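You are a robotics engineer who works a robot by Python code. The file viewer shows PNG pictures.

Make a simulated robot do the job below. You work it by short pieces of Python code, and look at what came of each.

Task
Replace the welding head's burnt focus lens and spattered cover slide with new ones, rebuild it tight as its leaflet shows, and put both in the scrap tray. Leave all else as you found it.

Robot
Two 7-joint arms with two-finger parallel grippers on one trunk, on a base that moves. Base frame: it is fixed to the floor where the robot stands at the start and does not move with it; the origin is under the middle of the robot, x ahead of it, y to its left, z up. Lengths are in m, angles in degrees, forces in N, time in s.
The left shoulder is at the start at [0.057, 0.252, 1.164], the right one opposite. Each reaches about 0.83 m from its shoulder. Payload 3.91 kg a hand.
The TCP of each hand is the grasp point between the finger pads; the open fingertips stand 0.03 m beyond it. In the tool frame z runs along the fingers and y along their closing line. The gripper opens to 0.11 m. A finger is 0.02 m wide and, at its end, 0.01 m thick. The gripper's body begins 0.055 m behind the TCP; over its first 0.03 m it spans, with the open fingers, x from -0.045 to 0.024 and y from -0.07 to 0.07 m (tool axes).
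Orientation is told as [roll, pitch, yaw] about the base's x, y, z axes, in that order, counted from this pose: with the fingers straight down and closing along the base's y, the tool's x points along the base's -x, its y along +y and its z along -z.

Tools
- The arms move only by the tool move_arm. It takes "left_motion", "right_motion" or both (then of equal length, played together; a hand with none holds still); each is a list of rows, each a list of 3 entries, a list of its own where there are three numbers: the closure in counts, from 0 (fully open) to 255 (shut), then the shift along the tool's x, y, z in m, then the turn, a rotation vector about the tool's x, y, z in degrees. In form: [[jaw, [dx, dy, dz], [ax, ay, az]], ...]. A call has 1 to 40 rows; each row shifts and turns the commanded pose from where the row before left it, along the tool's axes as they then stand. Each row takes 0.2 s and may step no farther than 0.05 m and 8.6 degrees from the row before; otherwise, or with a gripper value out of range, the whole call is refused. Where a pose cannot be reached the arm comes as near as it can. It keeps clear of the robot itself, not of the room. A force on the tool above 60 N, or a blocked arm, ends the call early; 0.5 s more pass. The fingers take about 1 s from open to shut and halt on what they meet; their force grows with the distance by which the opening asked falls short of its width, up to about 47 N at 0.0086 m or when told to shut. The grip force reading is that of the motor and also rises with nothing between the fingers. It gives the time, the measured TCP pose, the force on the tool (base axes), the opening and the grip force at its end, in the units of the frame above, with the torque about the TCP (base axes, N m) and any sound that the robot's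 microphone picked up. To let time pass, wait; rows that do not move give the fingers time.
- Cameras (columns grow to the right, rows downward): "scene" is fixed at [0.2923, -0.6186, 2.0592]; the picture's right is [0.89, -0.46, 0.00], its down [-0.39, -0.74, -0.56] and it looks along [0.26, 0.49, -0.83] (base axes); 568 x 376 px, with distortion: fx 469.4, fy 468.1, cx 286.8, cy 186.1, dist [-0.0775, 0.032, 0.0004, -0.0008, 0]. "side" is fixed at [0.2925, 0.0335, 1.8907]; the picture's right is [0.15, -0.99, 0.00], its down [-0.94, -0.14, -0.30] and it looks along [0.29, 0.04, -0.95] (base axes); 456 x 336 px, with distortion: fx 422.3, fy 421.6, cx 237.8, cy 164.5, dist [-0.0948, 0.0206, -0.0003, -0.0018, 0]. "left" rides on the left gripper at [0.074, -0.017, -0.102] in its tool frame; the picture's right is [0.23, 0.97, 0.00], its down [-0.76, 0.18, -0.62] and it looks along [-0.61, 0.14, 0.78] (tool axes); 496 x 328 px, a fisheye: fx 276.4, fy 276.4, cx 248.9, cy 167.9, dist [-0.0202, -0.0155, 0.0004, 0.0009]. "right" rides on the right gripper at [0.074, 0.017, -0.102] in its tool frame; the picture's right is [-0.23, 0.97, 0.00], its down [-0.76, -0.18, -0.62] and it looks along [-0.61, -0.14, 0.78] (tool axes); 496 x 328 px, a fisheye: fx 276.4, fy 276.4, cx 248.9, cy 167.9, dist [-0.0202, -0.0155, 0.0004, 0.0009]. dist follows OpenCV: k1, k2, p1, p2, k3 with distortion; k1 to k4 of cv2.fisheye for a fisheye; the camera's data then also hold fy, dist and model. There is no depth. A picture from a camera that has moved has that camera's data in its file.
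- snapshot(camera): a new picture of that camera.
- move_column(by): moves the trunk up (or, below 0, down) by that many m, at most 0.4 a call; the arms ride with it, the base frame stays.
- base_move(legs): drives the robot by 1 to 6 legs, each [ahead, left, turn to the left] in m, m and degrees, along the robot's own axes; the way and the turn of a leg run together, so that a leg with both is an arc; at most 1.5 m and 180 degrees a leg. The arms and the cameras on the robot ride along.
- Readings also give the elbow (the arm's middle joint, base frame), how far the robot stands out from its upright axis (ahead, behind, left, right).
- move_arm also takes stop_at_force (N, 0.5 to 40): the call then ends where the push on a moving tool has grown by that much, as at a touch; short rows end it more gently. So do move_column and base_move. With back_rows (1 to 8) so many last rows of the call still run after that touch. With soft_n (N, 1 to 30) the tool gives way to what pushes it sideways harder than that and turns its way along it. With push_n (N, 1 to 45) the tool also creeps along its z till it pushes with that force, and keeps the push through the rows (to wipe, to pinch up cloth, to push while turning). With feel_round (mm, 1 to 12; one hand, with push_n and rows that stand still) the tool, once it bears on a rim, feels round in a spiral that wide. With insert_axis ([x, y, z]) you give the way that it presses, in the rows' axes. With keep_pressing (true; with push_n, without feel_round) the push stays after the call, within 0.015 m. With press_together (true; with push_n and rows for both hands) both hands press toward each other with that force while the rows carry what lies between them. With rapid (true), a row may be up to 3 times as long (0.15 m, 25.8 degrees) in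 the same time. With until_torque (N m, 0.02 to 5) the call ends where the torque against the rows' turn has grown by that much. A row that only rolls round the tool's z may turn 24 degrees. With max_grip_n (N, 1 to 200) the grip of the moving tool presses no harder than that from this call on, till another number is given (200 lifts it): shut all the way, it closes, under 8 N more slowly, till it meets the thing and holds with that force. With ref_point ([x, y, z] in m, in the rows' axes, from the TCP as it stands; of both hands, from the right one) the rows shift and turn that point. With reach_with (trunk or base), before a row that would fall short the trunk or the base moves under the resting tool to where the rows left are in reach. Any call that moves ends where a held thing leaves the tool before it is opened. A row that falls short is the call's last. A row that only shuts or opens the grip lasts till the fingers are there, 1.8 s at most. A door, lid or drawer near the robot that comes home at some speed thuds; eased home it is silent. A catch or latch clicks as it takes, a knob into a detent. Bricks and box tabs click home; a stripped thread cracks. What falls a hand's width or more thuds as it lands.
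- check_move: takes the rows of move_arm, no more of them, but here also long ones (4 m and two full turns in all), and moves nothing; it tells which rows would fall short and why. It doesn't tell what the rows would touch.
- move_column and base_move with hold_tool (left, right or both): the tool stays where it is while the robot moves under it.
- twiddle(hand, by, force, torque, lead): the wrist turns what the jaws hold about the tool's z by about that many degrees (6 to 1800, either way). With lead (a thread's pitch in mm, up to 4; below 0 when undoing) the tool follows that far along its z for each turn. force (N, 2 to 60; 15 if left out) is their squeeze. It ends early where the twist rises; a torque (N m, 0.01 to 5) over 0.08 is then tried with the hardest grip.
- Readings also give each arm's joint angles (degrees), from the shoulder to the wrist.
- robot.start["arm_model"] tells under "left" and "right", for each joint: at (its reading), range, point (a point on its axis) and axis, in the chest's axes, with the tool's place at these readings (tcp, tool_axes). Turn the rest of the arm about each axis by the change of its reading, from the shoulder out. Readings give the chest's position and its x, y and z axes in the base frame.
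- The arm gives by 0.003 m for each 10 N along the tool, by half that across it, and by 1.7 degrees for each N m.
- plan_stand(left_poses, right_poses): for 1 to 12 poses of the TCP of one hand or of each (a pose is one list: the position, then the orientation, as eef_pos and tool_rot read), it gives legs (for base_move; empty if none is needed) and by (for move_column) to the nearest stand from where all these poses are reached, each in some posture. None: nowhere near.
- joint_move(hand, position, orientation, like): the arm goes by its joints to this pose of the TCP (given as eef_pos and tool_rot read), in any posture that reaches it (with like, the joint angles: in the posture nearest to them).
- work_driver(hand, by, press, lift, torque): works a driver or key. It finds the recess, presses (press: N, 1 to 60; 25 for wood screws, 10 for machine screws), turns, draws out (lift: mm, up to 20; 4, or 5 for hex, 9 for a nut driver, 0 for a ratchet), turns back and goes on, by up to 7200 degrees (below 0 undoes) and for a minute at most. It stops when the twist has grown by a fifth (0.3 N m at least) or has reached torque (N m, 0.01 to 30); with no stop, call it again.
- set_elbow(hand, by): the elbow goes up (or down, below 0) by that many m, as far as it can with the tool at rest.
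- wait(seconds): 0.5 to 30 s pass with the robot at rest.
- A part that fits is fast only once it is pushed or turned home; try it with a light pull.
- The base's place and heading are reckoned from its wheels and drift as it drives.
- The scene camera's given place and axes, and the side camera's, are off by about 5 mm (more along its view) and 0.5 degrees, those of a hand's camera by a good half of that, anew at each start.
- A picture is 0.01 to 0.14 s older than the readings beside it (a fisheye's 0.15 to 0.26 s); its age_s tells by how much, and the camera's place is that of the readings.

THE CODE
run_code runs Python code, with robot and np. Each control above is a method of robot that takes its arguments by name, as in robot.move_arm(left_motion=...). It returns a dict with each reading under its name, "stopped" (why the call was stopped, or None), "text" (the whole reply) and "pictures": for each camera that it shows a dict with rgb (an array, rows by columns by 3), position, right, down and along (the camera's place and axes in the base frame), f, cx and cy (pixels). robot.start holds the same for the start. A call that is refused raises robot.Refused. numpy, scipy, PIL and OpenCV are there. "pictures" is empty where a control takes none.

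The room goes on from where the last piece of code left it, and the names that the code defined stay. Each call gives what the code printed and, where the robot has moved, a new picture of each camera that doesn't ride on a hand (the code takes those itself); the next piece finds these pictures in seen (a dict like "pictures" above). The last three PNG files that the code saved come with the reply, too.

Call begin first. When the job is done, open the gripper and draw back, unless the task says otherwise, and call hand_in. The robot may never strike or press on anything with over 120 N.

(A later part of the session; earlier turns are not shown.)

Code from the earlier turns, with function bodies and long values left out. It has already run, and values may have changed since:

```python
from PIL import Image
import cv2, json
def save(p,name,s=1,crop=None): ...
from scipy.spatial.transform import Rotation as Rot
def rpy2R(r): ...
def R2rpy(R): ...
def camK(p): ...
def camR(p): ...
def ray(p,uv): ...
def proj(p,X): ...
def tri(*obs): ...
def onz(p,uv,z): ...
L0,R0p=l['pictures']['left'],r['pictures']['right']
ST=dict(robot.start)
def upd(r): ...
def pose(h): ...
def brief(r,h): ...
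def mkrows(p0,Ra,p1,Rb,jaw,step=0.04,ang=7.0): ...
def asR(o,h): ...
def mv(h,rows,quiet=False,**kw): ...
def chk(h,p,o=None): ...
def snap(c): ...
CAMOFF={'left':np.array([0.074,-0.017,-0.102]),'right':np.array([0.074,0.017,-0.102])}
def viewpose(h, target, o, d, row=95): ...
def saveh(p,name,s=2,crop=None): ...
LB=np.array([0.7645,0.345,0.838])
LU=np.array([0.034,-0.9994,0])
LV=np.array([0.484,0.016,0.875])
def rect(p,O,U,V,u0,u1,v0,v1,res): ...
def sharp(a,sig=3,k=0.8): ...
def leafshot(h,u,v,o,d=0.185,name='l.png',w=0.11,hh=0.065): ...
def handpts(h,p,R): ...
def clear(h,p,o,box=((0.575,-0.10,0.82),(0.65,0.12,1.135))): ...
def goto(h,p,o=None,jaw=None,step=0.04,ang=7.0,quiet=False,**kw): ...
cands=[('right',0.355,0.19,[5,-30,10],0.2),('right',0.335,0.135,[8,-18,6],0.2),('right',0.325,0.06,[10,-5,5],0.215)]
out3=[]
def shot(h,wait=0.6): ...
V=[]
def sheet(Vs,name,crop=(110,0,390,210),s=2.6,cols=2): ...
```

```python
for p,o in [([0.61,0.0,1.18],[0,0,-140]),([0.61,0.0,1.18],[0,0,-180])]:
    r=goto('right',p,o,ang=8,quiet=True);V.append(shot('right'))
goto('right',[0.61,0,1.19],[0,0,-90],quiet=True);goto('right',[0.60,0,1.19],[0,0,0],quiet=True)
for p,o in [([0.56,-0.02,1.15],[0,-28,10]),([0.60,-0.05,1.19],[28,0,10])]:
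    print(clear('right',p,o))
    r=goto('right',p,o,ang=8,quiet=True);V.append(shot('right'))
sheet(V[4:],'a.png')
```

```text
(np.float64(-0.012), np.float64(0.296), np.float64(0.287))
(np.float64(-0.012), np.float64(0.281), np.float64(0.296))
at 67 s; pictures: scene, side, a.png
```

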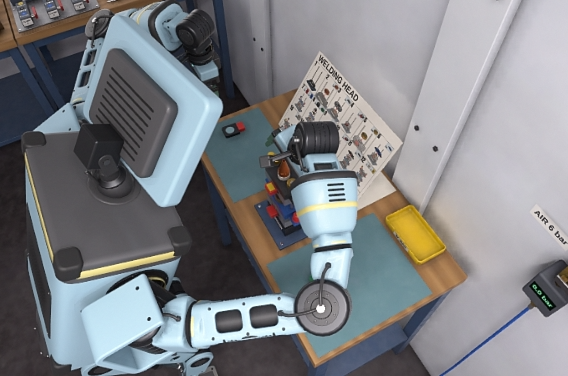

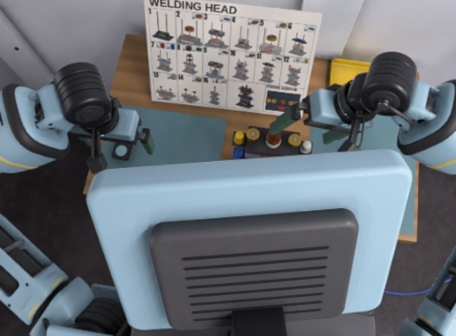

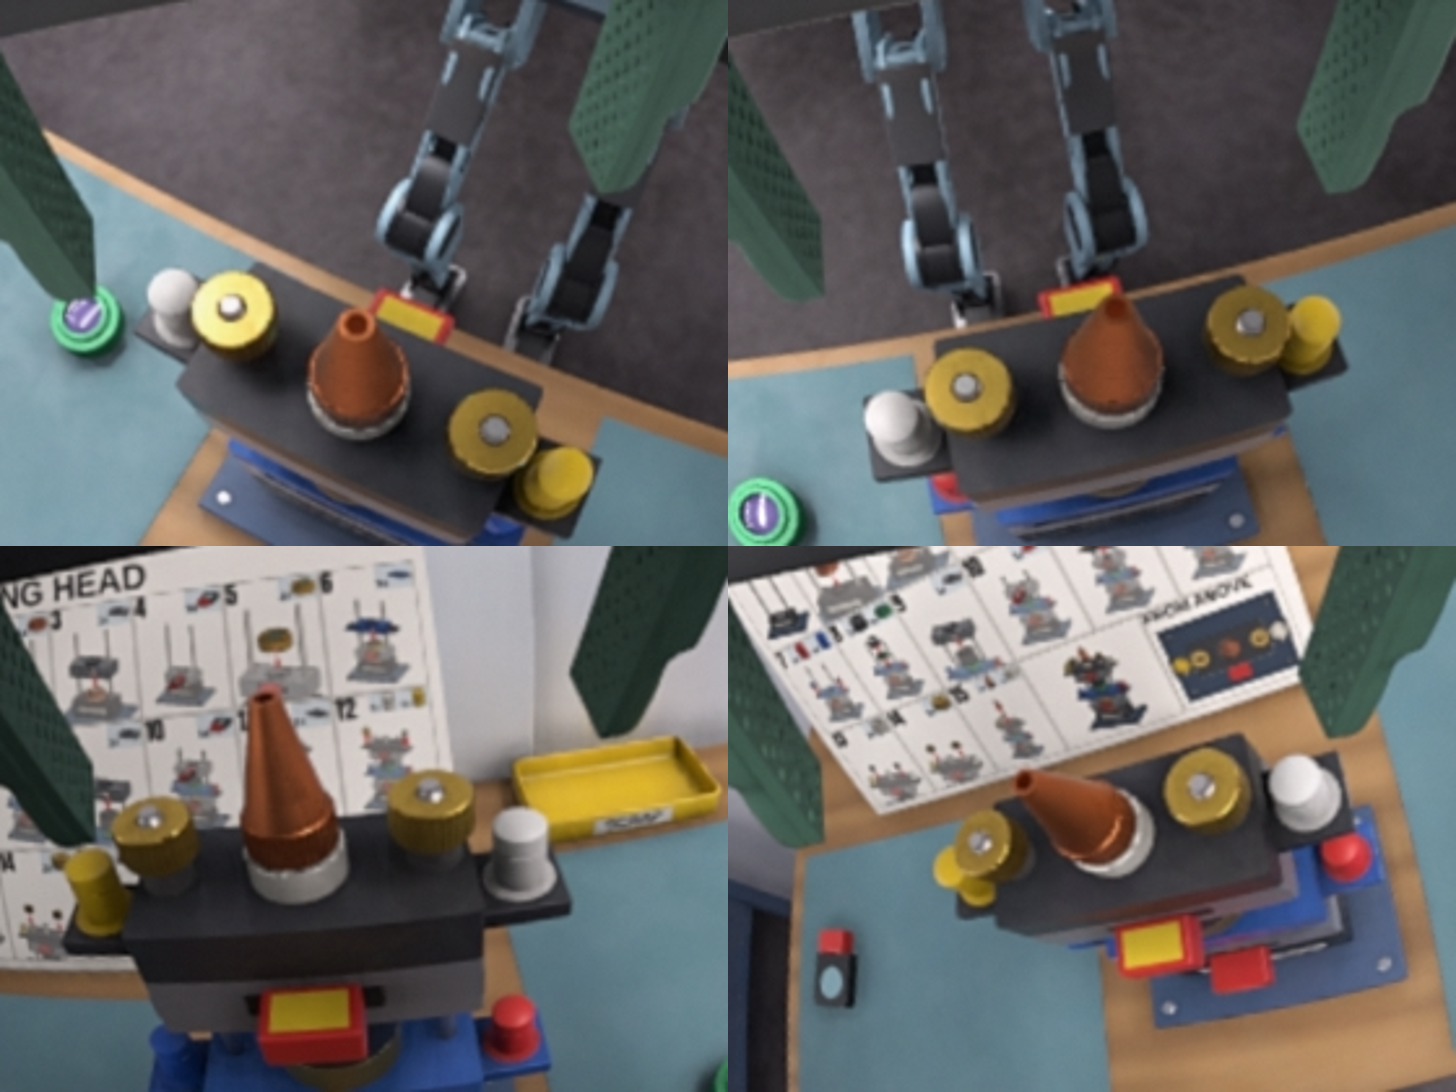

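```python
from scipy.optimize import least_squares
def t2p(X,Y,crop=(110,0,390,210),s=2.6):
    w=int((crop[2]-crop[0])*s);h=int((crop[3]-crop[1])*s)
    return np.array([crop[2]-(X%w)/s-0.5,crop[3]-(Y%h)/s-0.5])
OBS=[{'rodL':(181,299),'rodR':(452,245),'noz':(311,215),'yel':(117,333),'wht':(522,254),'sFL':(243,528),'sFR':(473,478),'lens':(662,353)},
{'rodL':(995,204),'rodR':(1192,391),'noz':(1085,238),'yel':(953,186),'wht':(1251,461),'sFL':(960,415),'gl':(779,97)},
{'rodL':(230,990),'rodR':(390,764),'noz':(307,821),'wht':(429,736),'sFR':(465,957),'lens':(515,754)},
{'rodL':(1085,1041),'rodR':(1022,771),'noz':(1044,852)},
{'rodL':(494,429),'rodR':(230,304),'noz':(356,325),'yel':(566,474),'wht':(172,292),'lens':(84,315)},
{'rodL':(1251,321),'rodR':(965,385),'noz':(1114,307),'yel':(1316,320),'wht':(890,415),'lens':(761,511)},
{'rodL':(149,818),'rodR':(431,790),'noz':(264,696),'yel':(90,863),'wht':(521,824)},
{'rodL':(981,840),'rodR':(1202,787),'noz':(1024,780),'wht':(1295,780),'sFL':(1169,1008),'sFR':(1384,964),'gl':(833,983)}]
CAL={'left':np.zeros(6),'right':np.zeros(6)}
def cal(A,c=None):
    c=CAL[A['hand']] if c is None else c
    B=dict(A);R=A['R'];B['position']=A['position']+R@c[:3]
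    M=R@Rot.from_rotvec(c[3:]).as_matrix()@R.T
    for k in('right','down','along'):B[k]=M@A[k]
    return B
def BA(views,obs,hands=('right',),verbose=True):
    names=sorted({k for o in obs for k in o})
    X0=[tri(*[(v,o[n]) for v,o in zip(views,obs) if n in o])[0] for n in names]
    def un(x):
        c={h:x[6*i:6*i+6] for i,h in enumerate(hands)};return c,x[6*len(hands):].reshape(-1,3)
    def f(x):
        c,X=un(x);res=[]
        for v,o in zip(views,obs):
            B=cal(v,c.get(v['hand']));ks=list(o)
            res.append((proj(B,X[[names.index(k) for k in ks]])-np.array([o[k] for k in ks])).ravel())
        for h in hands: res.append(c[h][:3]/0.003*0.4);res.append(c[h][3:]/0.006*0.4)
        return np.concatenate(res)
    s=least_squares(f,np.r_[np.zeros(6*len(hands)),np.ravel(X0)],x_scale=0.001,loss='soft_l1')
    c,X=un(s.x)
    cov=np.linalg.inv(s.jac.T@s.jac)*np.mean(s.fun**2)
    print('rms',np.sqrt(np.mean(s.fun**2)));print({h:(c[h][:3]*1000,np.degrees(c[h][3:])) for h in hands},np.sqrt(np.diag(cov))[:3]*1000)
    for n,x in zip(names,X):print(n,x)
    if verbose:
        for v,o in zip(views,obs):
            B=cal(v,c.get(v['hand']));print({k:np.round(proj(B,X[names.index(k)])-o[k],1).tolist() for k in o})
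    return c,dict(zip(names,X))
OB=[{k:t2p(*v) for k,v in o.items()} for o in OBS]
c,PT=BA(V,OB)
```

```text
rms 0.5955006776761345
{'right': (array([ 1.2498, -4.6955,  2.6601]), array([-0.0879,  0.1071, -0.5531]))} [0.9961 0.5671 2.4046]
gl [0.6112 0.3949 0.8324]
lens [ 0.6141 -0.2069  0.8501]
noz [0.6191 0.0062 1.1158]
rodL [0.6187 0.0495 1.0785]
rodR [ 0.6197 -0.0371  1.0791]
sFL [0.5712 0.0769 0.8349]
sFR [ 0.5732 -0.0648  0.8397]
wht [ 0.6202 -0.0644  1.0607]
yel [0.6182 0.0767 1.0604]
{'rodL': [-0.1, 0.3], 'rodR': [-0.2, 0.3], 'noz': [0.6, 0.3], 'yel': [0.3, 0.5], 'wht': [0.1, 1.3], 'sFL': [0.1, 0.2], 'sFR': [-0.1, 0.0], 'lens': [-0.3, 0.1]}
{'rodL': [-0.4, -0.9], 'rodR': [-0.1, -0.4], 'noz': [-0.2, -0.2], 'yel': [-0.6, 0.6], 'wht': [0.4, -1.2], 'sFL': [0.2, -0.1], 'gl': [-0.2, -0.0]}
{'rodL': [0.7, -1.2], 'rodR': [0.1, -2.2], 'noz': [1.0, -1.5], 'wht': [0.8, -0.8], 'sFR': [-0.1, -0.2], 'lens': [0.3, -0.3]}
{'rodL': [-0.8, 0.4], 'rodR': [-0.7, -0.2], 'noz': [-0.1, 0.5]}
{'rodL': [-1.0, -0.3], 'rodR': [-0.4, -0.3], 'noz': [-0.5, 0.9], 'yel': [-0.4, 0.2], 'wht': [-0.2, 0.7], 'lens': [-0.1, 0.7]}
{'rodL': [0.6, -0.3], 'rodR': [0.6, -0.0], 'noz': [0.4, -0.3], 'yel': [0.8, 0.1], 'wht': [0.2, -0.2], 'lens': [-0.1, -0.4]}
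{'rodL': [-0.8, 0.3], 'rodR': [-0.9, 0.2], 'noz': [-1.0, -0.2], 'yel': [0.0, -0.7], 'wht': [-0.6, -0.4]}
{'rodL': [0.5, 0.3], 'rodR': [0.9, 1.8], 'noz': [0.2, 0.5], 'wht': [0.7, 1.1], 'sFL': [-0.1, 0.0], 'sFR': [0.0, 0.2], 'gl': [0.1, -0.1]}
at 67 s; pictures: none, as the robot has not moved
```

```python
CAL['right']=c['right']
def overlay(A,pts,name,crop=(110,0,390,210),s=5,lines=(),raw=False):
    B=A if raw else cal(A)
    im=np.array(Image.fromarray(A['rgb']).crop(crop).resize((int((crop[2]-crop[0])*s),int((crop[3]-crop[1])*s)),Image.BICUBIC).rotate(180))
    def T(X):
        uv=proj(B,np.array(X,float).reshape(-1,3));return np.c_[(crop[2]-uv[:,0]-0.5)*s,(crop[3]-uv[:,1]-0.5)*s]
    for X in pts:
        q=T(X)[0];cv2.circle(im,(int(q[0]*16),int(q[1]*16)),40,(255,0,255),-1,cv2.LINE_AA,4)
    for Ln in lines:
        q=T(Ln);cv2.polylines(im,[np.int32(q*16)],False,(0,255,255),1,cv2.LINE_AA,4)
    if name: Image.fromarray(im).save(name)
    return im
A=V[0]
fp=[A['tcp']+A['R']@np.array([x,y,0.03]) for x in(-0.01,0.01) for y in(-0.055,0.055,-0.065,0.065)]
overlay(A,fp,'a.png');overlay(A,fp,'b.png',raw=True)
print(A['R'].T@(A['position']-A['tcp']))
```

```text
[ 0.0749  0.0175 -0.1017]
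at 67 s; pictures: a.png, b.png
```

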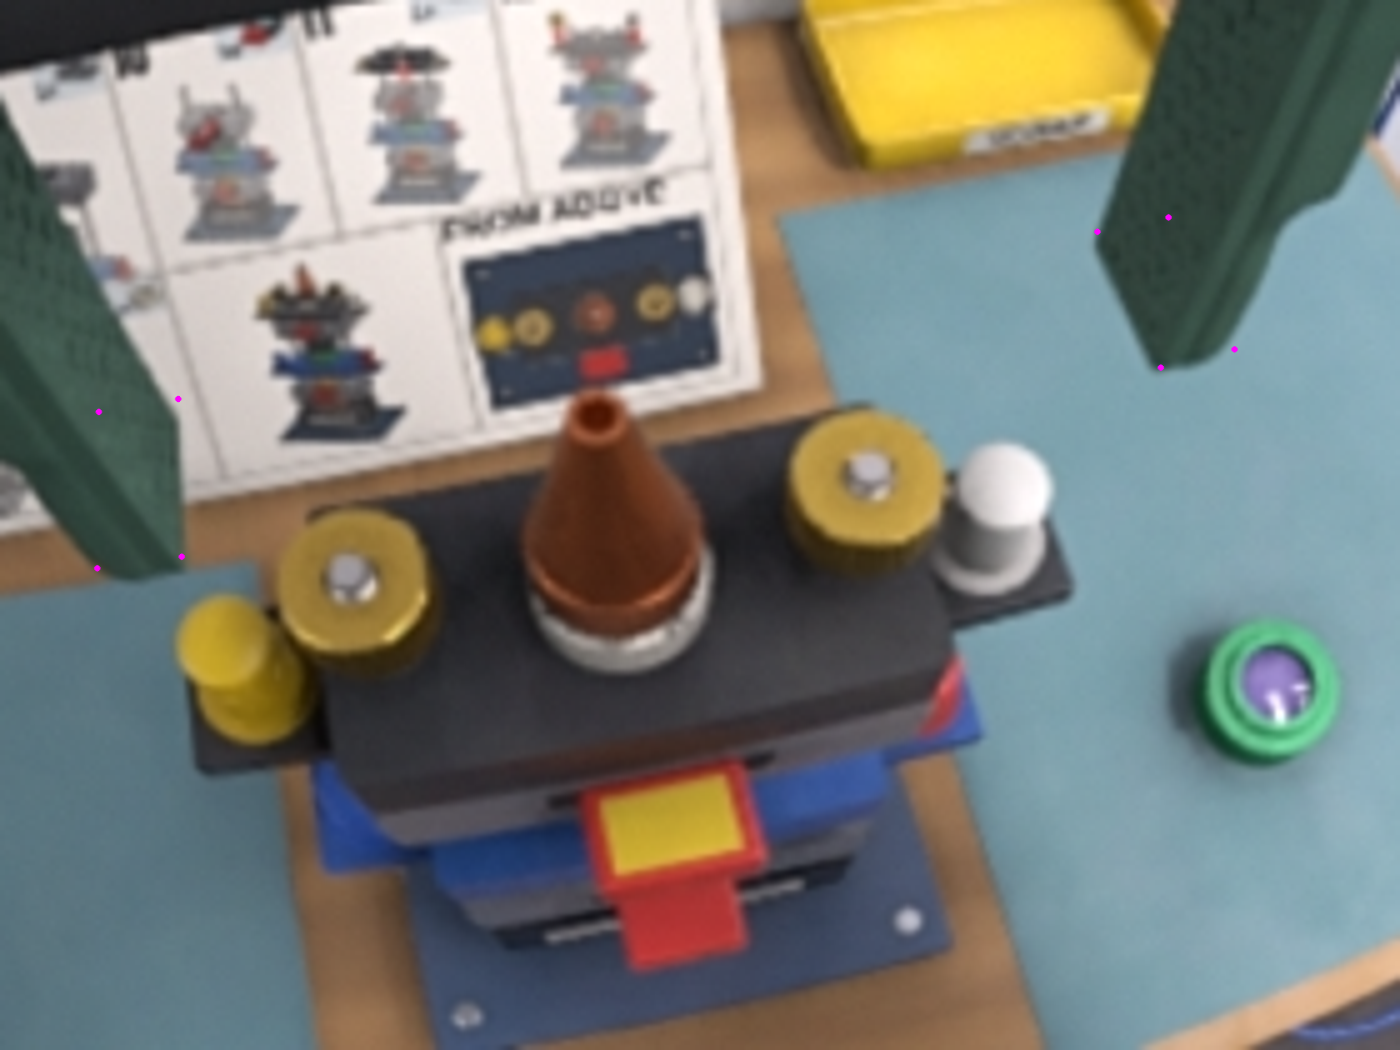

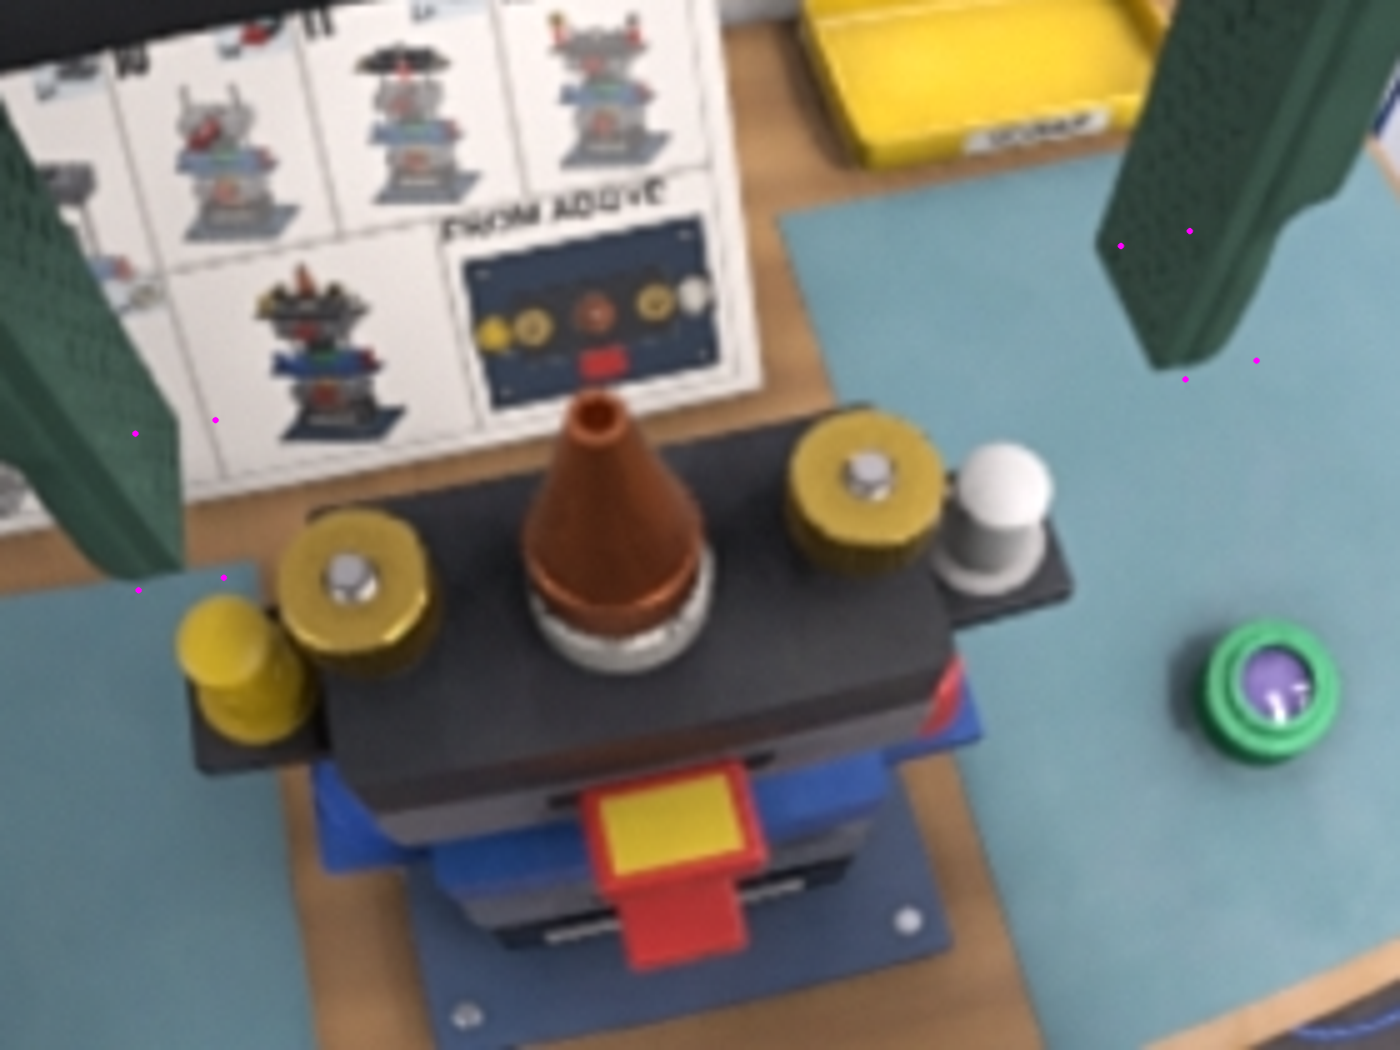

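```python
for A in V:
    M=A['R'].T@camR(A)
    print(A['R'].T@(A['position']-A['tcp']),M[:,0],M[:,2])
for i in range(3):
    r=robot.wait(seconds=0.5);print(r['right_eef_pos'],r['right_tool_rot'],r['right_joint angles'],r['chest position'],snap('right')['position'])
```

```text
[ 0.0749  0.0175 -0.1017] [-0.2265  0.974  -0.0008] [-0.6074 -0.1406  0.7819]
[ 0.0727  0.0174 -0.1024] [-0.2273  0.9738 -0.0011] [-0.6075 -0.1409  0.7817]
[ 0.0739  0.0162 -0.1024] [-0.2286  0.9735  0.0021] [-0.6064 -0.1441  0.782 ]
[ 0.0725  0.0172 -0.1017] [-0.2274  0.9738 -0.0002] [-0.6061 -0.1414  0.7828]
[ 0.0727  0.0167 -0.1014] [-0.2281  0.9736 -0.0008] [-0.6062 -0.1414  0.7826]
[ 0.073   0.0172 -0.1019] [-0.2273  0.9738 -0.0002] [-0.608  -0.1417  0.7812]
[ 0.0736  0.0175 -0.103 ] [-0.2271  0.9739 -0.0018] [-0.6075 -0.1403  0.7819]
[ 0.0749  0.0179 -0.1025] [-0.2279  0.9737  0.    ] [-0.6053 -0.1417  0.7833]
[0.5996, -0.0515, 1.1908] [28.2, -0.2, 10.2] [126.2, 30.4, -72.8, 96.1, -62.5, 86.8, -117.9] [0.179, 0.0007, 1.1738] [ 0.5313 -0.0969  1.2894]
[0.5996, -0.0515, 1.1908] [28.2, -0.2, 10.2] [126.2, 30.4, -72.8, 96.1, -62.5, 86.8, -117.9] [0.179, 0.0007, 1.1738] [ 0.5313 -0.097   1.2894]
[0.5996, -0.0515, 1.1908] [28.2, -0.2, 10.2] [126.2, 30.4, -72.8, 96.1, -62.5, 86.8, -117.9] [0.179, 0.0007, 1.1738] [ 0.5313 -0.097   1.2894]
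at 69 s; pictures: scene, side
```

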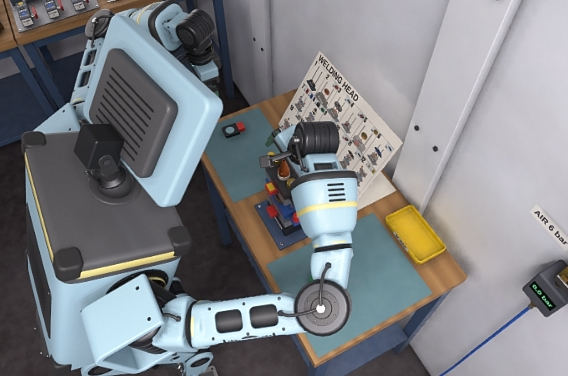

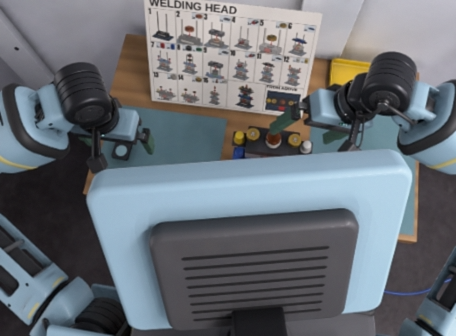

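```python
MC={}
for h,s in(('left',1),('right',-1)):
    A=L0 if h=='left' else R0p
    M=np.array([[0.2265*s,0.974,0],[-0.7609,0.1775*s,-0.624],[-0.6072,0.1415*s,0.7819]]).T
    u,_,vt=np.linalg.svd(M);MC[h]=u@vt
MC['right']=Rot.from_matrix([A['R'].T@camR(A) for A in V]).mean().as_matrix()
MC['left']=np.diag([1,-1,1])@MC['right']@np.diag([-1,1,1])
print(MC)
def fromtcp(A,w=1.0):
    B=dict(A);h=A['hand'];B['position']=(1-w)*A['position']+w*(A['tcp']+A['R']@CAMOFF[h])
    M=(1-w)*camR(A)+w*A['R']@MC[h];B['right'],B['down'],B['along']=M.T;return B
for w in(1.0,0.5): c2,_=BA([fromtcp(A,w) for A in V],OB,verbose=(w==1.0))
```

```text
{'left': array([[ 0.2275, -0.7616, -0.6068],
       [ 0.9738,  0.1782,  0.1415],
       [ 0.0003, -0.6231,  0.7822]]), 'right': array([[-0.2275, -0.7616, -0.6068],
       [ 0.9738, -0.1782, -0.1415],
       [-0.0003, -0.6231,  0.7822]])}
rms 0.5746851091326354
{'right': (array([ 0.8794, -3.5302,  3.8117]), array([-0.0019,  0.0335, -0.0619]))} [0.9778 0.5413 2.2263]
gl [0.6134 0.3796 0.8443]
lens [ 0.6135 -0.206   0.8511]
noz [0.62   0.0061 1.1144]
rodL [0.6199 0.0494 1.0771]
rodR [ 0.62   -0.0374  1.0776]
sFL [0.5728 0.0756 0.8366]
sFR [ 0.5744 -0.0649  0.8369]
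wht [ 0.6205 -0.0648  1.0593]
yel [0.6196 0.0763 1.0593]
{'rodL': [0.3, -0.6], 'rodR': [0.0, -0.8], 'noz': [1.0, -0.7], 'yel': [0.4, -0.3], 'wht': [0.5, 0.5], 'sFL': [-0.1, 0.0], 'sFR': [0.5, -0.0], 'lens': [0.4, -0.0]}
{'rodL': [-0.6, 0.5], 'rodR': [-0.2, 1.1], 'noz': [-0.5, 1.7], 'yel': [-0.9, 1.8], 'wht': [0.2, 0.3], 'sFL': [0.0, 0.4], 'gl': [-0.3, -0.1]}
{'rodL': [-0.6, -0.8], 'rodR': [-1.4, -1.8], 'noz': [-0.4, -1.0], 'wht': [-0.5, -0.4], 'sFR': [-0.5, 0.0], 'lens': [-0.3, 0.0]}
{'rodL': [0.5, 1.1], 'rodR': [0.2, 0.2], 'noz': [1.3, 1.1]}
{'rodL': [-0.6, -0.5], 'rodR': [-0.4, -0.4], 'noz': [-0.4, 0.5], 'yel': [0.3, 0.2], 'wht': [-0.2, 0.4], 'lens': [0.0, 0.4]}
{'rodL': [0.6, -0.4], 'rodR': [0.7, -0.1], 'noz': [0.3, -0.6], 'yel': [1.1, 0.1], 'wht': [0.3, -0.4], 'lens': [-0.1, -0.4]}
{'rodL': [-0.1, 0.4], 'rodR': [-0.6, 0.3], 'noz': [-0.2, 0.0], 'yel': [0.5, -0.4], 'wht': [-0.4, -0.2]}
{'rodL': [0.4, -0.6], 'rodR': [0.3, 0.7], 'noz': [-0.1, -0.5], 'wht': [0.0, 0.3], 'sFL': [-0.2, -0.2], 'sFR': [-0.1, 0.3], 'gl': [0.2, -0.2]}
rms 0.4937106246506998
{'right': (array([ 0.7505, -4.1449,  3.8774]), array([-0.0435,  0.0814, -0.3013]))} [0.8017 0.455  1.9129]
gl [0.6124 0.3864 0.8387]
lens [ 0.6137 -0.2059  0.8512]
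noz [0.6195 0.0061 1.1149]
rodL [0.6193 0.0493 1.0778]
rodR [ 0.6198 -0.0372  1.0783]
sFL [0.5721 0.076  0.8365]
sFR [ 0.5739 -0.0647  0.839 ]
wht [ 0.6203 -0.0644  1.0601]
yel [0.6189 0.0762 1.0599]
at 69 s; pictures: none, as the robot has not moved
```

```python
goto('right',[0.60,-0.10,1.22],[0,0,0],quiet=True)
goto('right',[0.61,-0.22,1.15],[0,0,0],quiet=True)
goto('right',[0.605,-0.215,0.92],[0,0,0],quiet=True);VLn=[shot('right')]
goto('right',[0.58,-0.225,0.895],[0,-30,0],quiet=True);VLn.append(shot('right'))
sheet(VLn,'a.png',crop=(170,20,330,160),s=4.5)
goto('right',[0.56,-0.28,1.12],[0,0,0],quiet=True)
goto('left',[0.58,0.15,1.22],[0,0,0],quiet=True)
W=[]
for p,o in [([0.61,0.01,1.165],[0,0,0]),([0.62,0.01,1.165],[0,0,-60]),([0.62,0.01,1.165],[0,0,45]),([0.62,0.0,1.165],[0,0,90])]:
    r=goto('left',p,o,ang=8,quiet=True);W.append(shot('left'))
sheet(W,'b.png')
```

```text
at 90 s; pictures: scene, side, a.png, b.png
```

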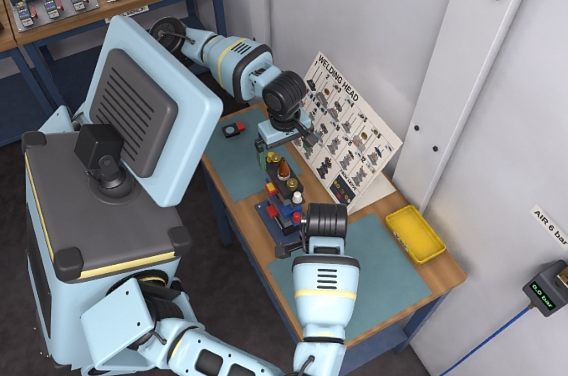

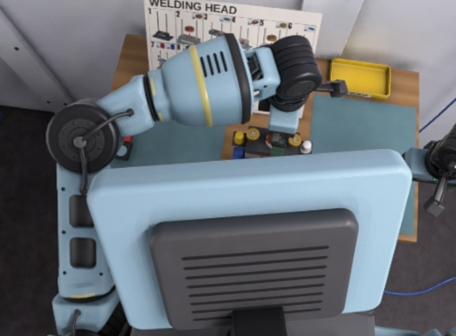

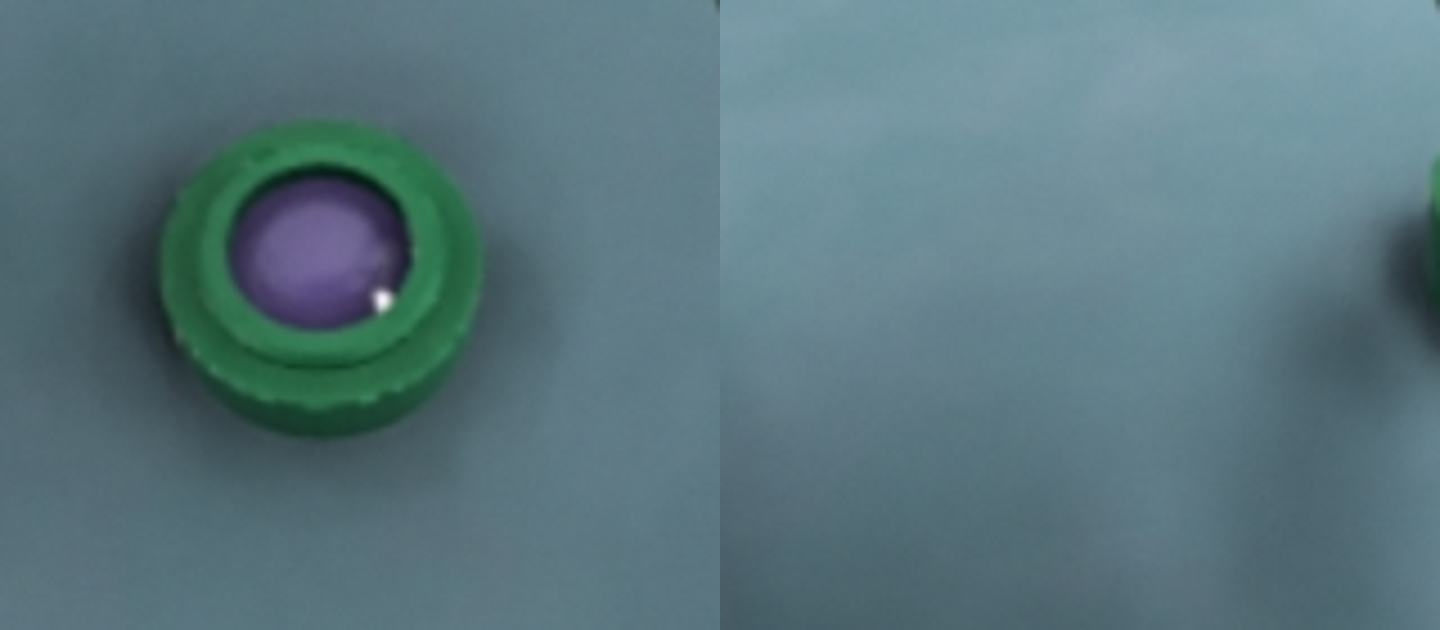

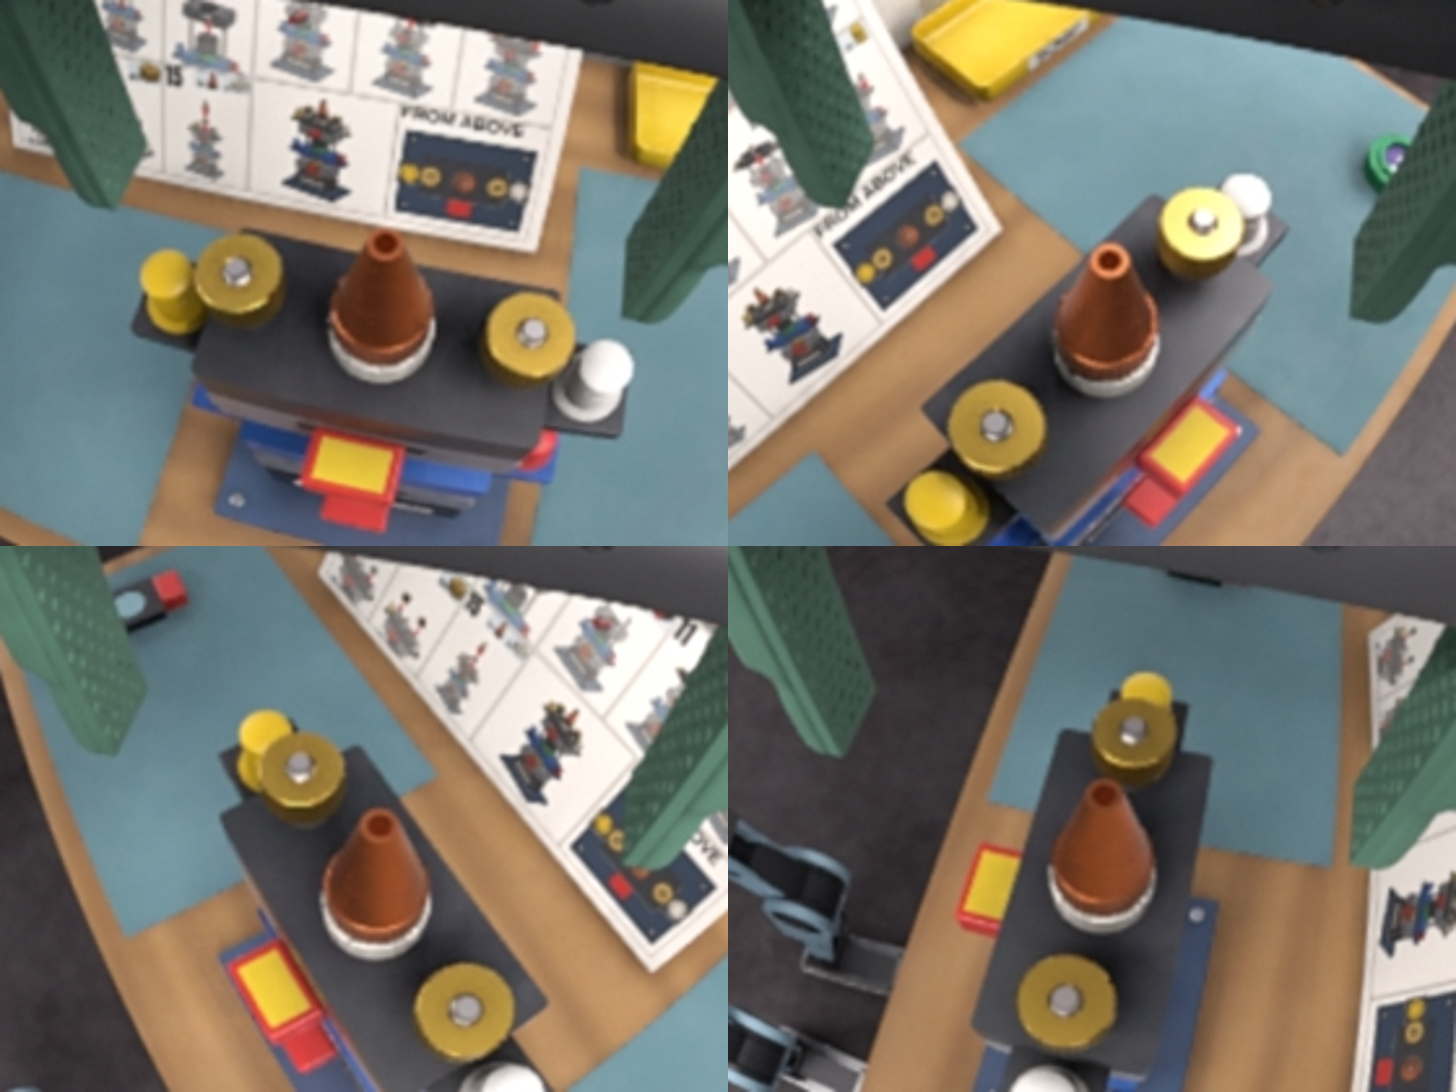

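```python
for A in VLn: print(A['tcp'],R2rpy(A['R']),A['position'],A['along'],proj(cal(A),PT['lens']),A['age_s'])
A=shot('right');print(A['tcp'],proj(cal(A),PT['lens']))
sheet(VLn+[A],'a.png',crop=(0,0,496,328),s=1.5)
```

```text
[ 0.6042 -0.2153  0.9182] [-0.2  0.1  0.1] [ 0.5295 -0.1978  1.0212] [ 0.606  -0.1413 -0.7828] [269.9207 111.9226] 0.253
[ 0.5817 -0.2247  0.897 ] [  0.1 -29.9   0. ] [ 0.465  -0.2083  0.9486] [ 0.9167 -0.1398 -0.3744] [285.3161 110.3025] 0.228
[ 0.5582 -0.2797  1.118 ] [312.4979  67.8141]
at 91 s; pictures: scene, side, a.png
```

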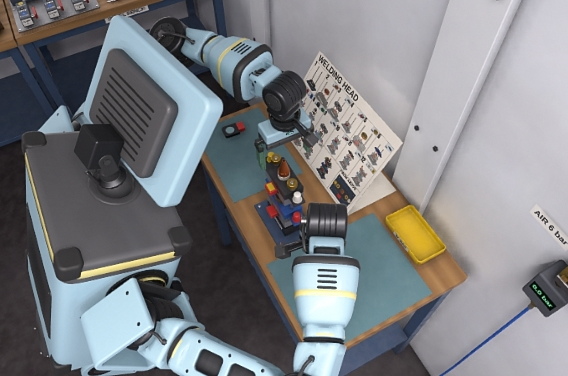

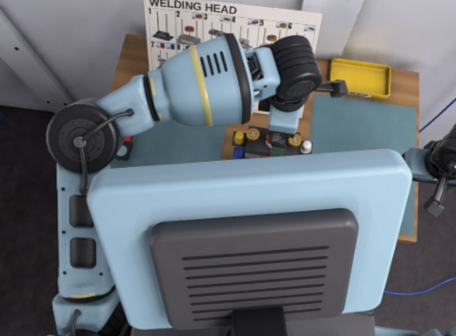

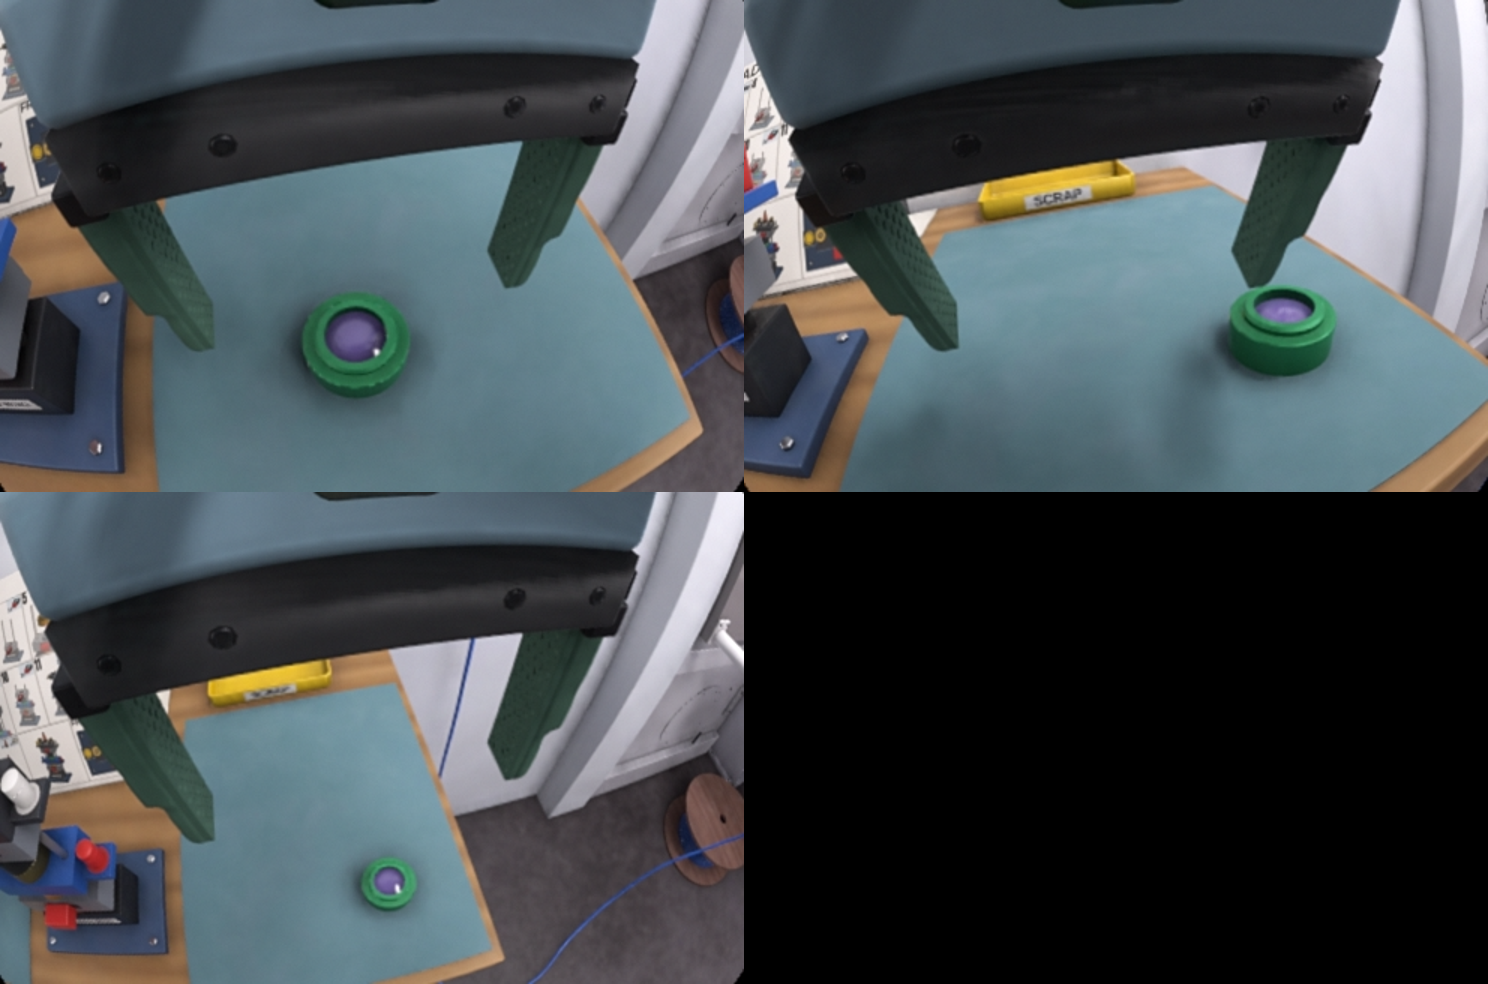

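```python
for B,uv in((VLn[0],(258.5,103.8)),(VLn[1],(136.5,120)),(A,(236.5,68.5))): print(onz(cal(B),uv,0.85),onz(cal(B),uv,0.84))
print(tri((cal(VLn[1]),(136.5,120)),(cal(A),(236.5,68.5))))
OBSL=[{'rodL':(236,269),'rodR':(533,330),'noz':(385,244),'yel':(165,273),'wht':(606,365),'sFL':(236,499)},
{'rodL':(995,425),'rodR':(1203,218),'noz':(1110,260),'yel':(932,498),'wht':(1246,194)},
{'rodL':(300,763),'rodR':(466,1010),'noz':(378,825),'yel':(265,732),'gl':(129,605)},
{'rodL':(1133,726),'rodR':(1066,1000),'noz':(1104,794)}]
OBL=[{k:t2p(*v) for k,v in o.items()} for o in OBSL]
mR=np.mean([v['rgb'].astype(float) for v in V+VLn],0).astype(np.uint8);mL=np.mean([v['rgb'].astype(float) for v in W],0).astype(np.uint8)
def z(m,c):return Image.fromarray(m).crop(c).resize((700,700),Image.BICUBIC)
o=Image.new('RGB',(1400,1400))
o.paste(z(VLn[1]['rgb'],(135,120,185,170)),(0,0));o.paste(z(VLn[1]['rgb'],(335,85,385,135)),(700,0))
o.paste(z(W[3]['rgb'],(115,75,165,125)),(0,700));o.paste(z(W[0]['rgb'],(320,115,370,165)),(700,700));o.save('a.png')
```

```text
[ 0.6065 -0.2133  0.85  ] [ 0.6112 -0.214   0.84  ]
[ 0.5889 -0.2978  0.85  ] [ 0.6019 -0.3067  0.84  ]
[ 0.5953 -0.3108  0.85  ] [ 0.5984 -0.3119  0.84  ]
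(array([ 0.6006, -0.3096,  0.8392]), [array([-4.2, -0.9]), array([2. , 0.9])])
at 91 s; pictures: a.png
```

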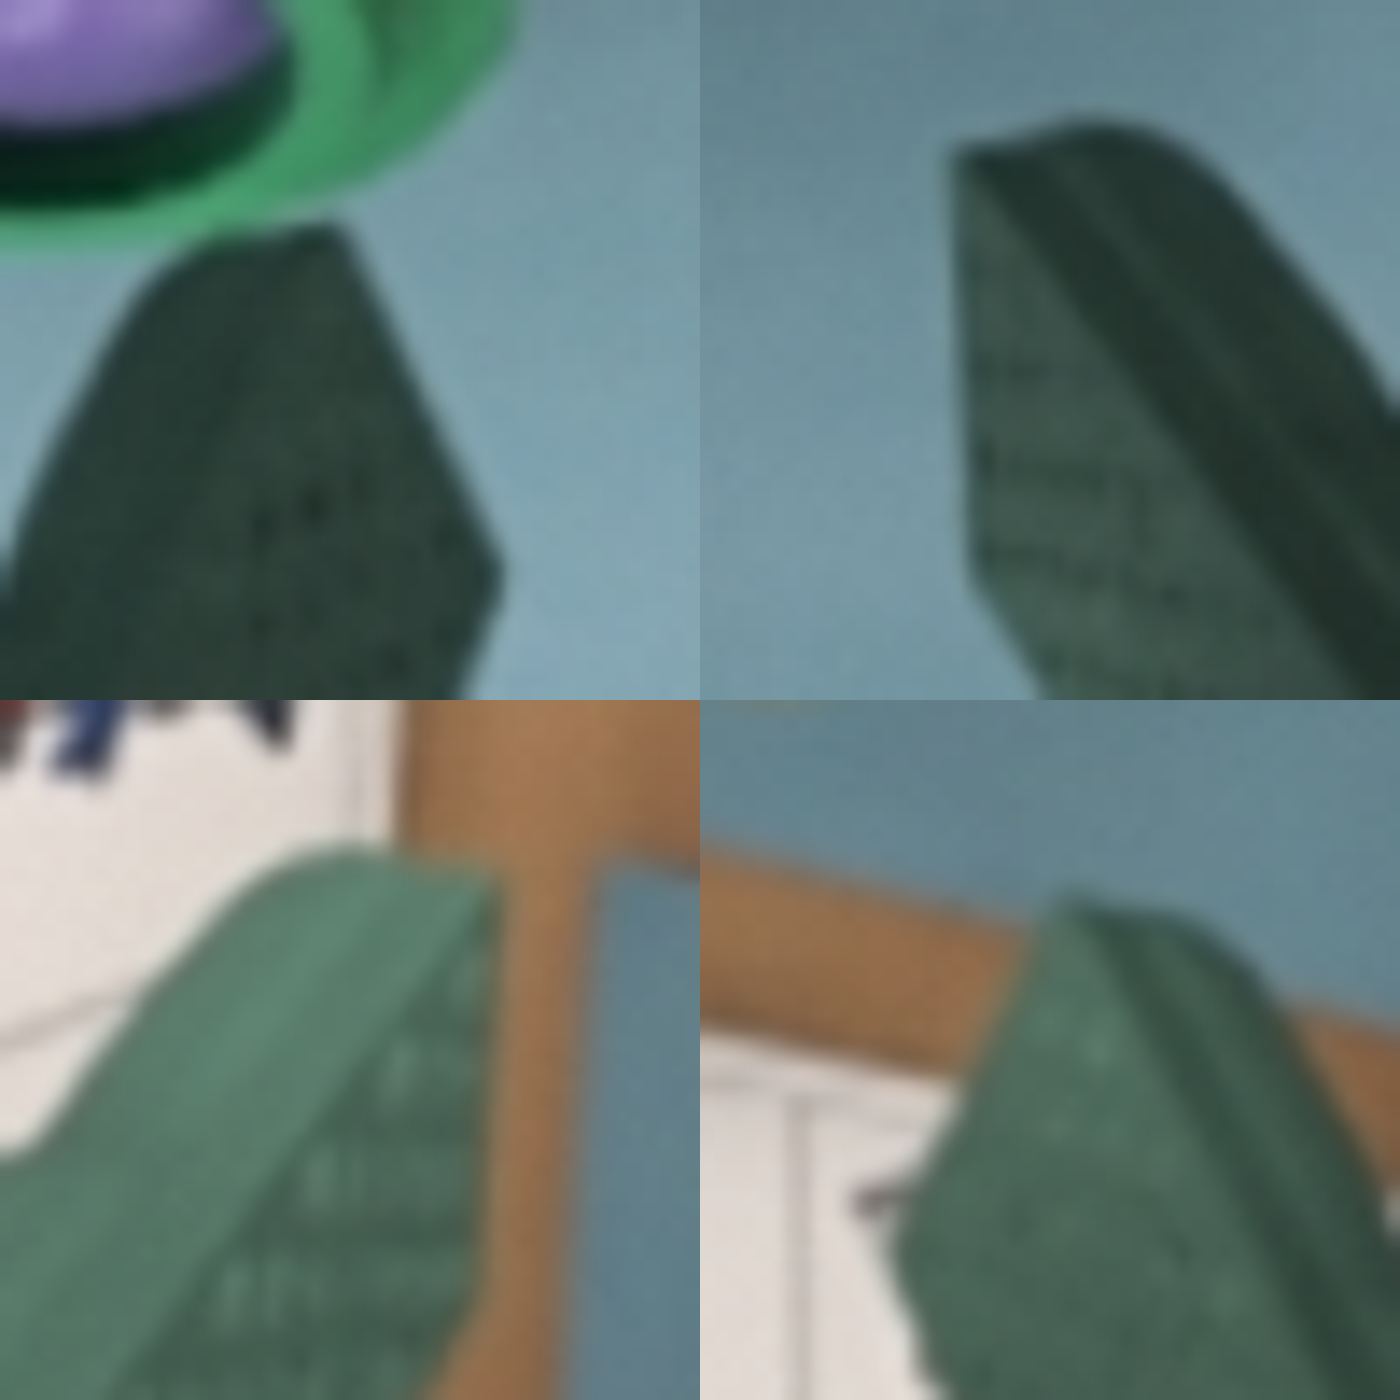

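```python
TIP={'right':[((1,-1),(158.6,135.2)),((-1,-1),(170.6,160.4)),((1,1),(352.2,94.9)),((-1,1),(353.9,125.6))],
     'left':[((1,-1),(150.6,87.0)),((-1,-1),(148.9,117.7)),((1,1),(345.4,128.1)),((-1,1),(332.9,153.4))]}
def avgpose(A):
    h=A['hand'];Rc=camR(A)@MC[h].T;pc=A['position']-Rc@CAMOFF[h]
    R=Rot.from_matrix([Rc,A['R']]).mean().as_matrix()
    return (pc+A['tcp'])/2,R
def camat(A,p,R,c=None):
    h=A['hand'];c=CAL[h] if c is None else c
    B=dict(A);B['position']=p+R@(CAMOFF[h]+c[:3]);M=R@Rot.from_rotvec(c[3:]).as_matrix()@MC[h]
    B['right'],B['down'],B['along']=M.T;B['tcp']=p;B['R']=R;return B
def cal(A,c=None):
    if 'fix' in A: return camat(A,*A['fix'],c)
    return camat(A,*avgpose(A),c)
def BA2(views,obs):
    names=sorted({k for o in obs for k in o});nv=len(views);hands=['left','right']
    X0=[tri(*[(cal(v),o[n]) for v,o in zip(views,obs) if n in o])[0] for n in names]
    P=[avgpose(v) for v in views]
    def un(x): return {'left':x[:6],'right':x[6:12]},x[12:14],x[14:14+6*nv].reshape(-1,6),x[14+6*nv:].reshape(-1,3)
    def f(x):
        c,w,D,X=un(x);res=[]
        for v,o,(p,R),d in zip(views,obs,P,D):
            B=camat(v,p+d[:3],Rot.from_rotvec(d[3:]).as_matrix()@R,c[v['hand']]);ks=list(o)
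            res.append((proj(B,X[[names.index(k) for k in ks]])-np.array([o[k] for k in ks])).ravel()/0.3)
            res.append(d[:3]/0.0005);res.append(d[3:]/0.0015)
        for h in hands:
            res.append(c[h][:3]/0.003);res.append(c[h][3:]/0.006)
            B=camat([v for v in views if v['hand']==h][0],np.zeros(3),np.eye(3),c[h])
            for (sx,sy),uv in TIP[h]: res.append((proj(B,[sx*w[0],sy*0.055,w[1]])-uv)/0.4)
        res.append([(w[0]-0.01)/0.002,(w[1]-0.03)/0.001])
        return np.concatenate(res)
    s=least_squares(f,np.r_[np.zeros(12),0.01,0.03,np.zeros(6*nv),np.ravel(X0)],x_scale=0.001,loss='soft_l1')
    c,w,D,X=un(s.x);sd=np.sqrt(np.diag(np.linalg.inv(s.jac.T@s.jac)))
    print('rms',np.sqrt(np.mean(s.fun**2)),'w',w);print({h:(c[h][:3]*1000,np.degrees(c[h][3:])) for h in hands},sd[:12]*1000)
    for n,x in zip(names,X):print(n,x)
    print(np.round(D*1000,1)); print(s.fun[-30:])
    for v,(p,R),d in zip(views,P,D): v['fix']=(p+d[:3],Rot.from_rotvec(d[3:]).as_matrix()@R)
    return c,dict(zip(names,X))
CAL,PT=BA2(V+W,OB+OBL)
```

```text
rms 0.8835489666292692 w [0.0095 0.0304]
{'left': (array([-3.6808,  1.0927,  0.597 ]), array([ 0.0769,  0.0748, -0.093 ])), 'right': (array([ 1.1673, -3.1611,  1.8208]), array([0.0025, 0.0289, 0.1589]))} [0.3781 0.3987 0.9209 1.999  2.4267 2.1285 0.3669 0.2901 0.9254 1.0984 2.0845 2.1191]
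gl [0.6197 0.4129 0.8145]
lens [ 0.612  -0.2066  0.8516]
noz [0.6196 0.006  1.1163]
rodL [0.6198 0.0494 1.0793]
rodR [ 0.6198 -0.0375  1.0796]
sFL [0.5732 0.0776 0.8334]
sFR [ 0.5734 -0.0648  0.8376]
wht [ 0.6199 -0.0649  1.0611]
yel [0.6198 0.0767 1.0611]
[[-0.   0.2  0.1  0.7 -0.  -0.5]
 [ 0.5 -0.1  0.  -0.2  0.2 -1.9]
 [-0.5  0.5 -0.3  0.   0.  -0. ]
 [-0.1 -0.5 -0.   0.2  0.4  0.2]
 [-0.2  0.4  0.4 -0.5  0.2 -1. ]
 [ 0.1 -0.3 -0.2  0.2 -0.4  1. ]
 [-0.1 -0.4  0.3  0.  -0.   0.1]
 [ 0.2  0.7  0.2 -0.3 -1.8  1.2]
 [-0.3 -0.  -0.1 -0.7  0.5 -0.4]
 [-0.1 -0.1 -0.2  0.1  0.5  0.7]
 [ 0.  -0.1  0.1  1.6  0.   0.7]
 [ 0.8 -0.1 -0.2 -0.4 -0.4 -0.6]]
[-1.2269  0.3642  0.199   0.2237  0.2177 -0.2706  0.1787  0.0862  0.0261 -0.1081  0.0257 -0.185   0.3195  1.5872  0.3891 -1.0537  0.6069  0.0071
  0.0841  0.4623 -0.0837 -0.5296  0.4862  0.3451  0.4458  0.8352 -0.7283 -1.1564 -0.2636  0.4366]
at 91 s; pictures: none, as the robot has not moved
```

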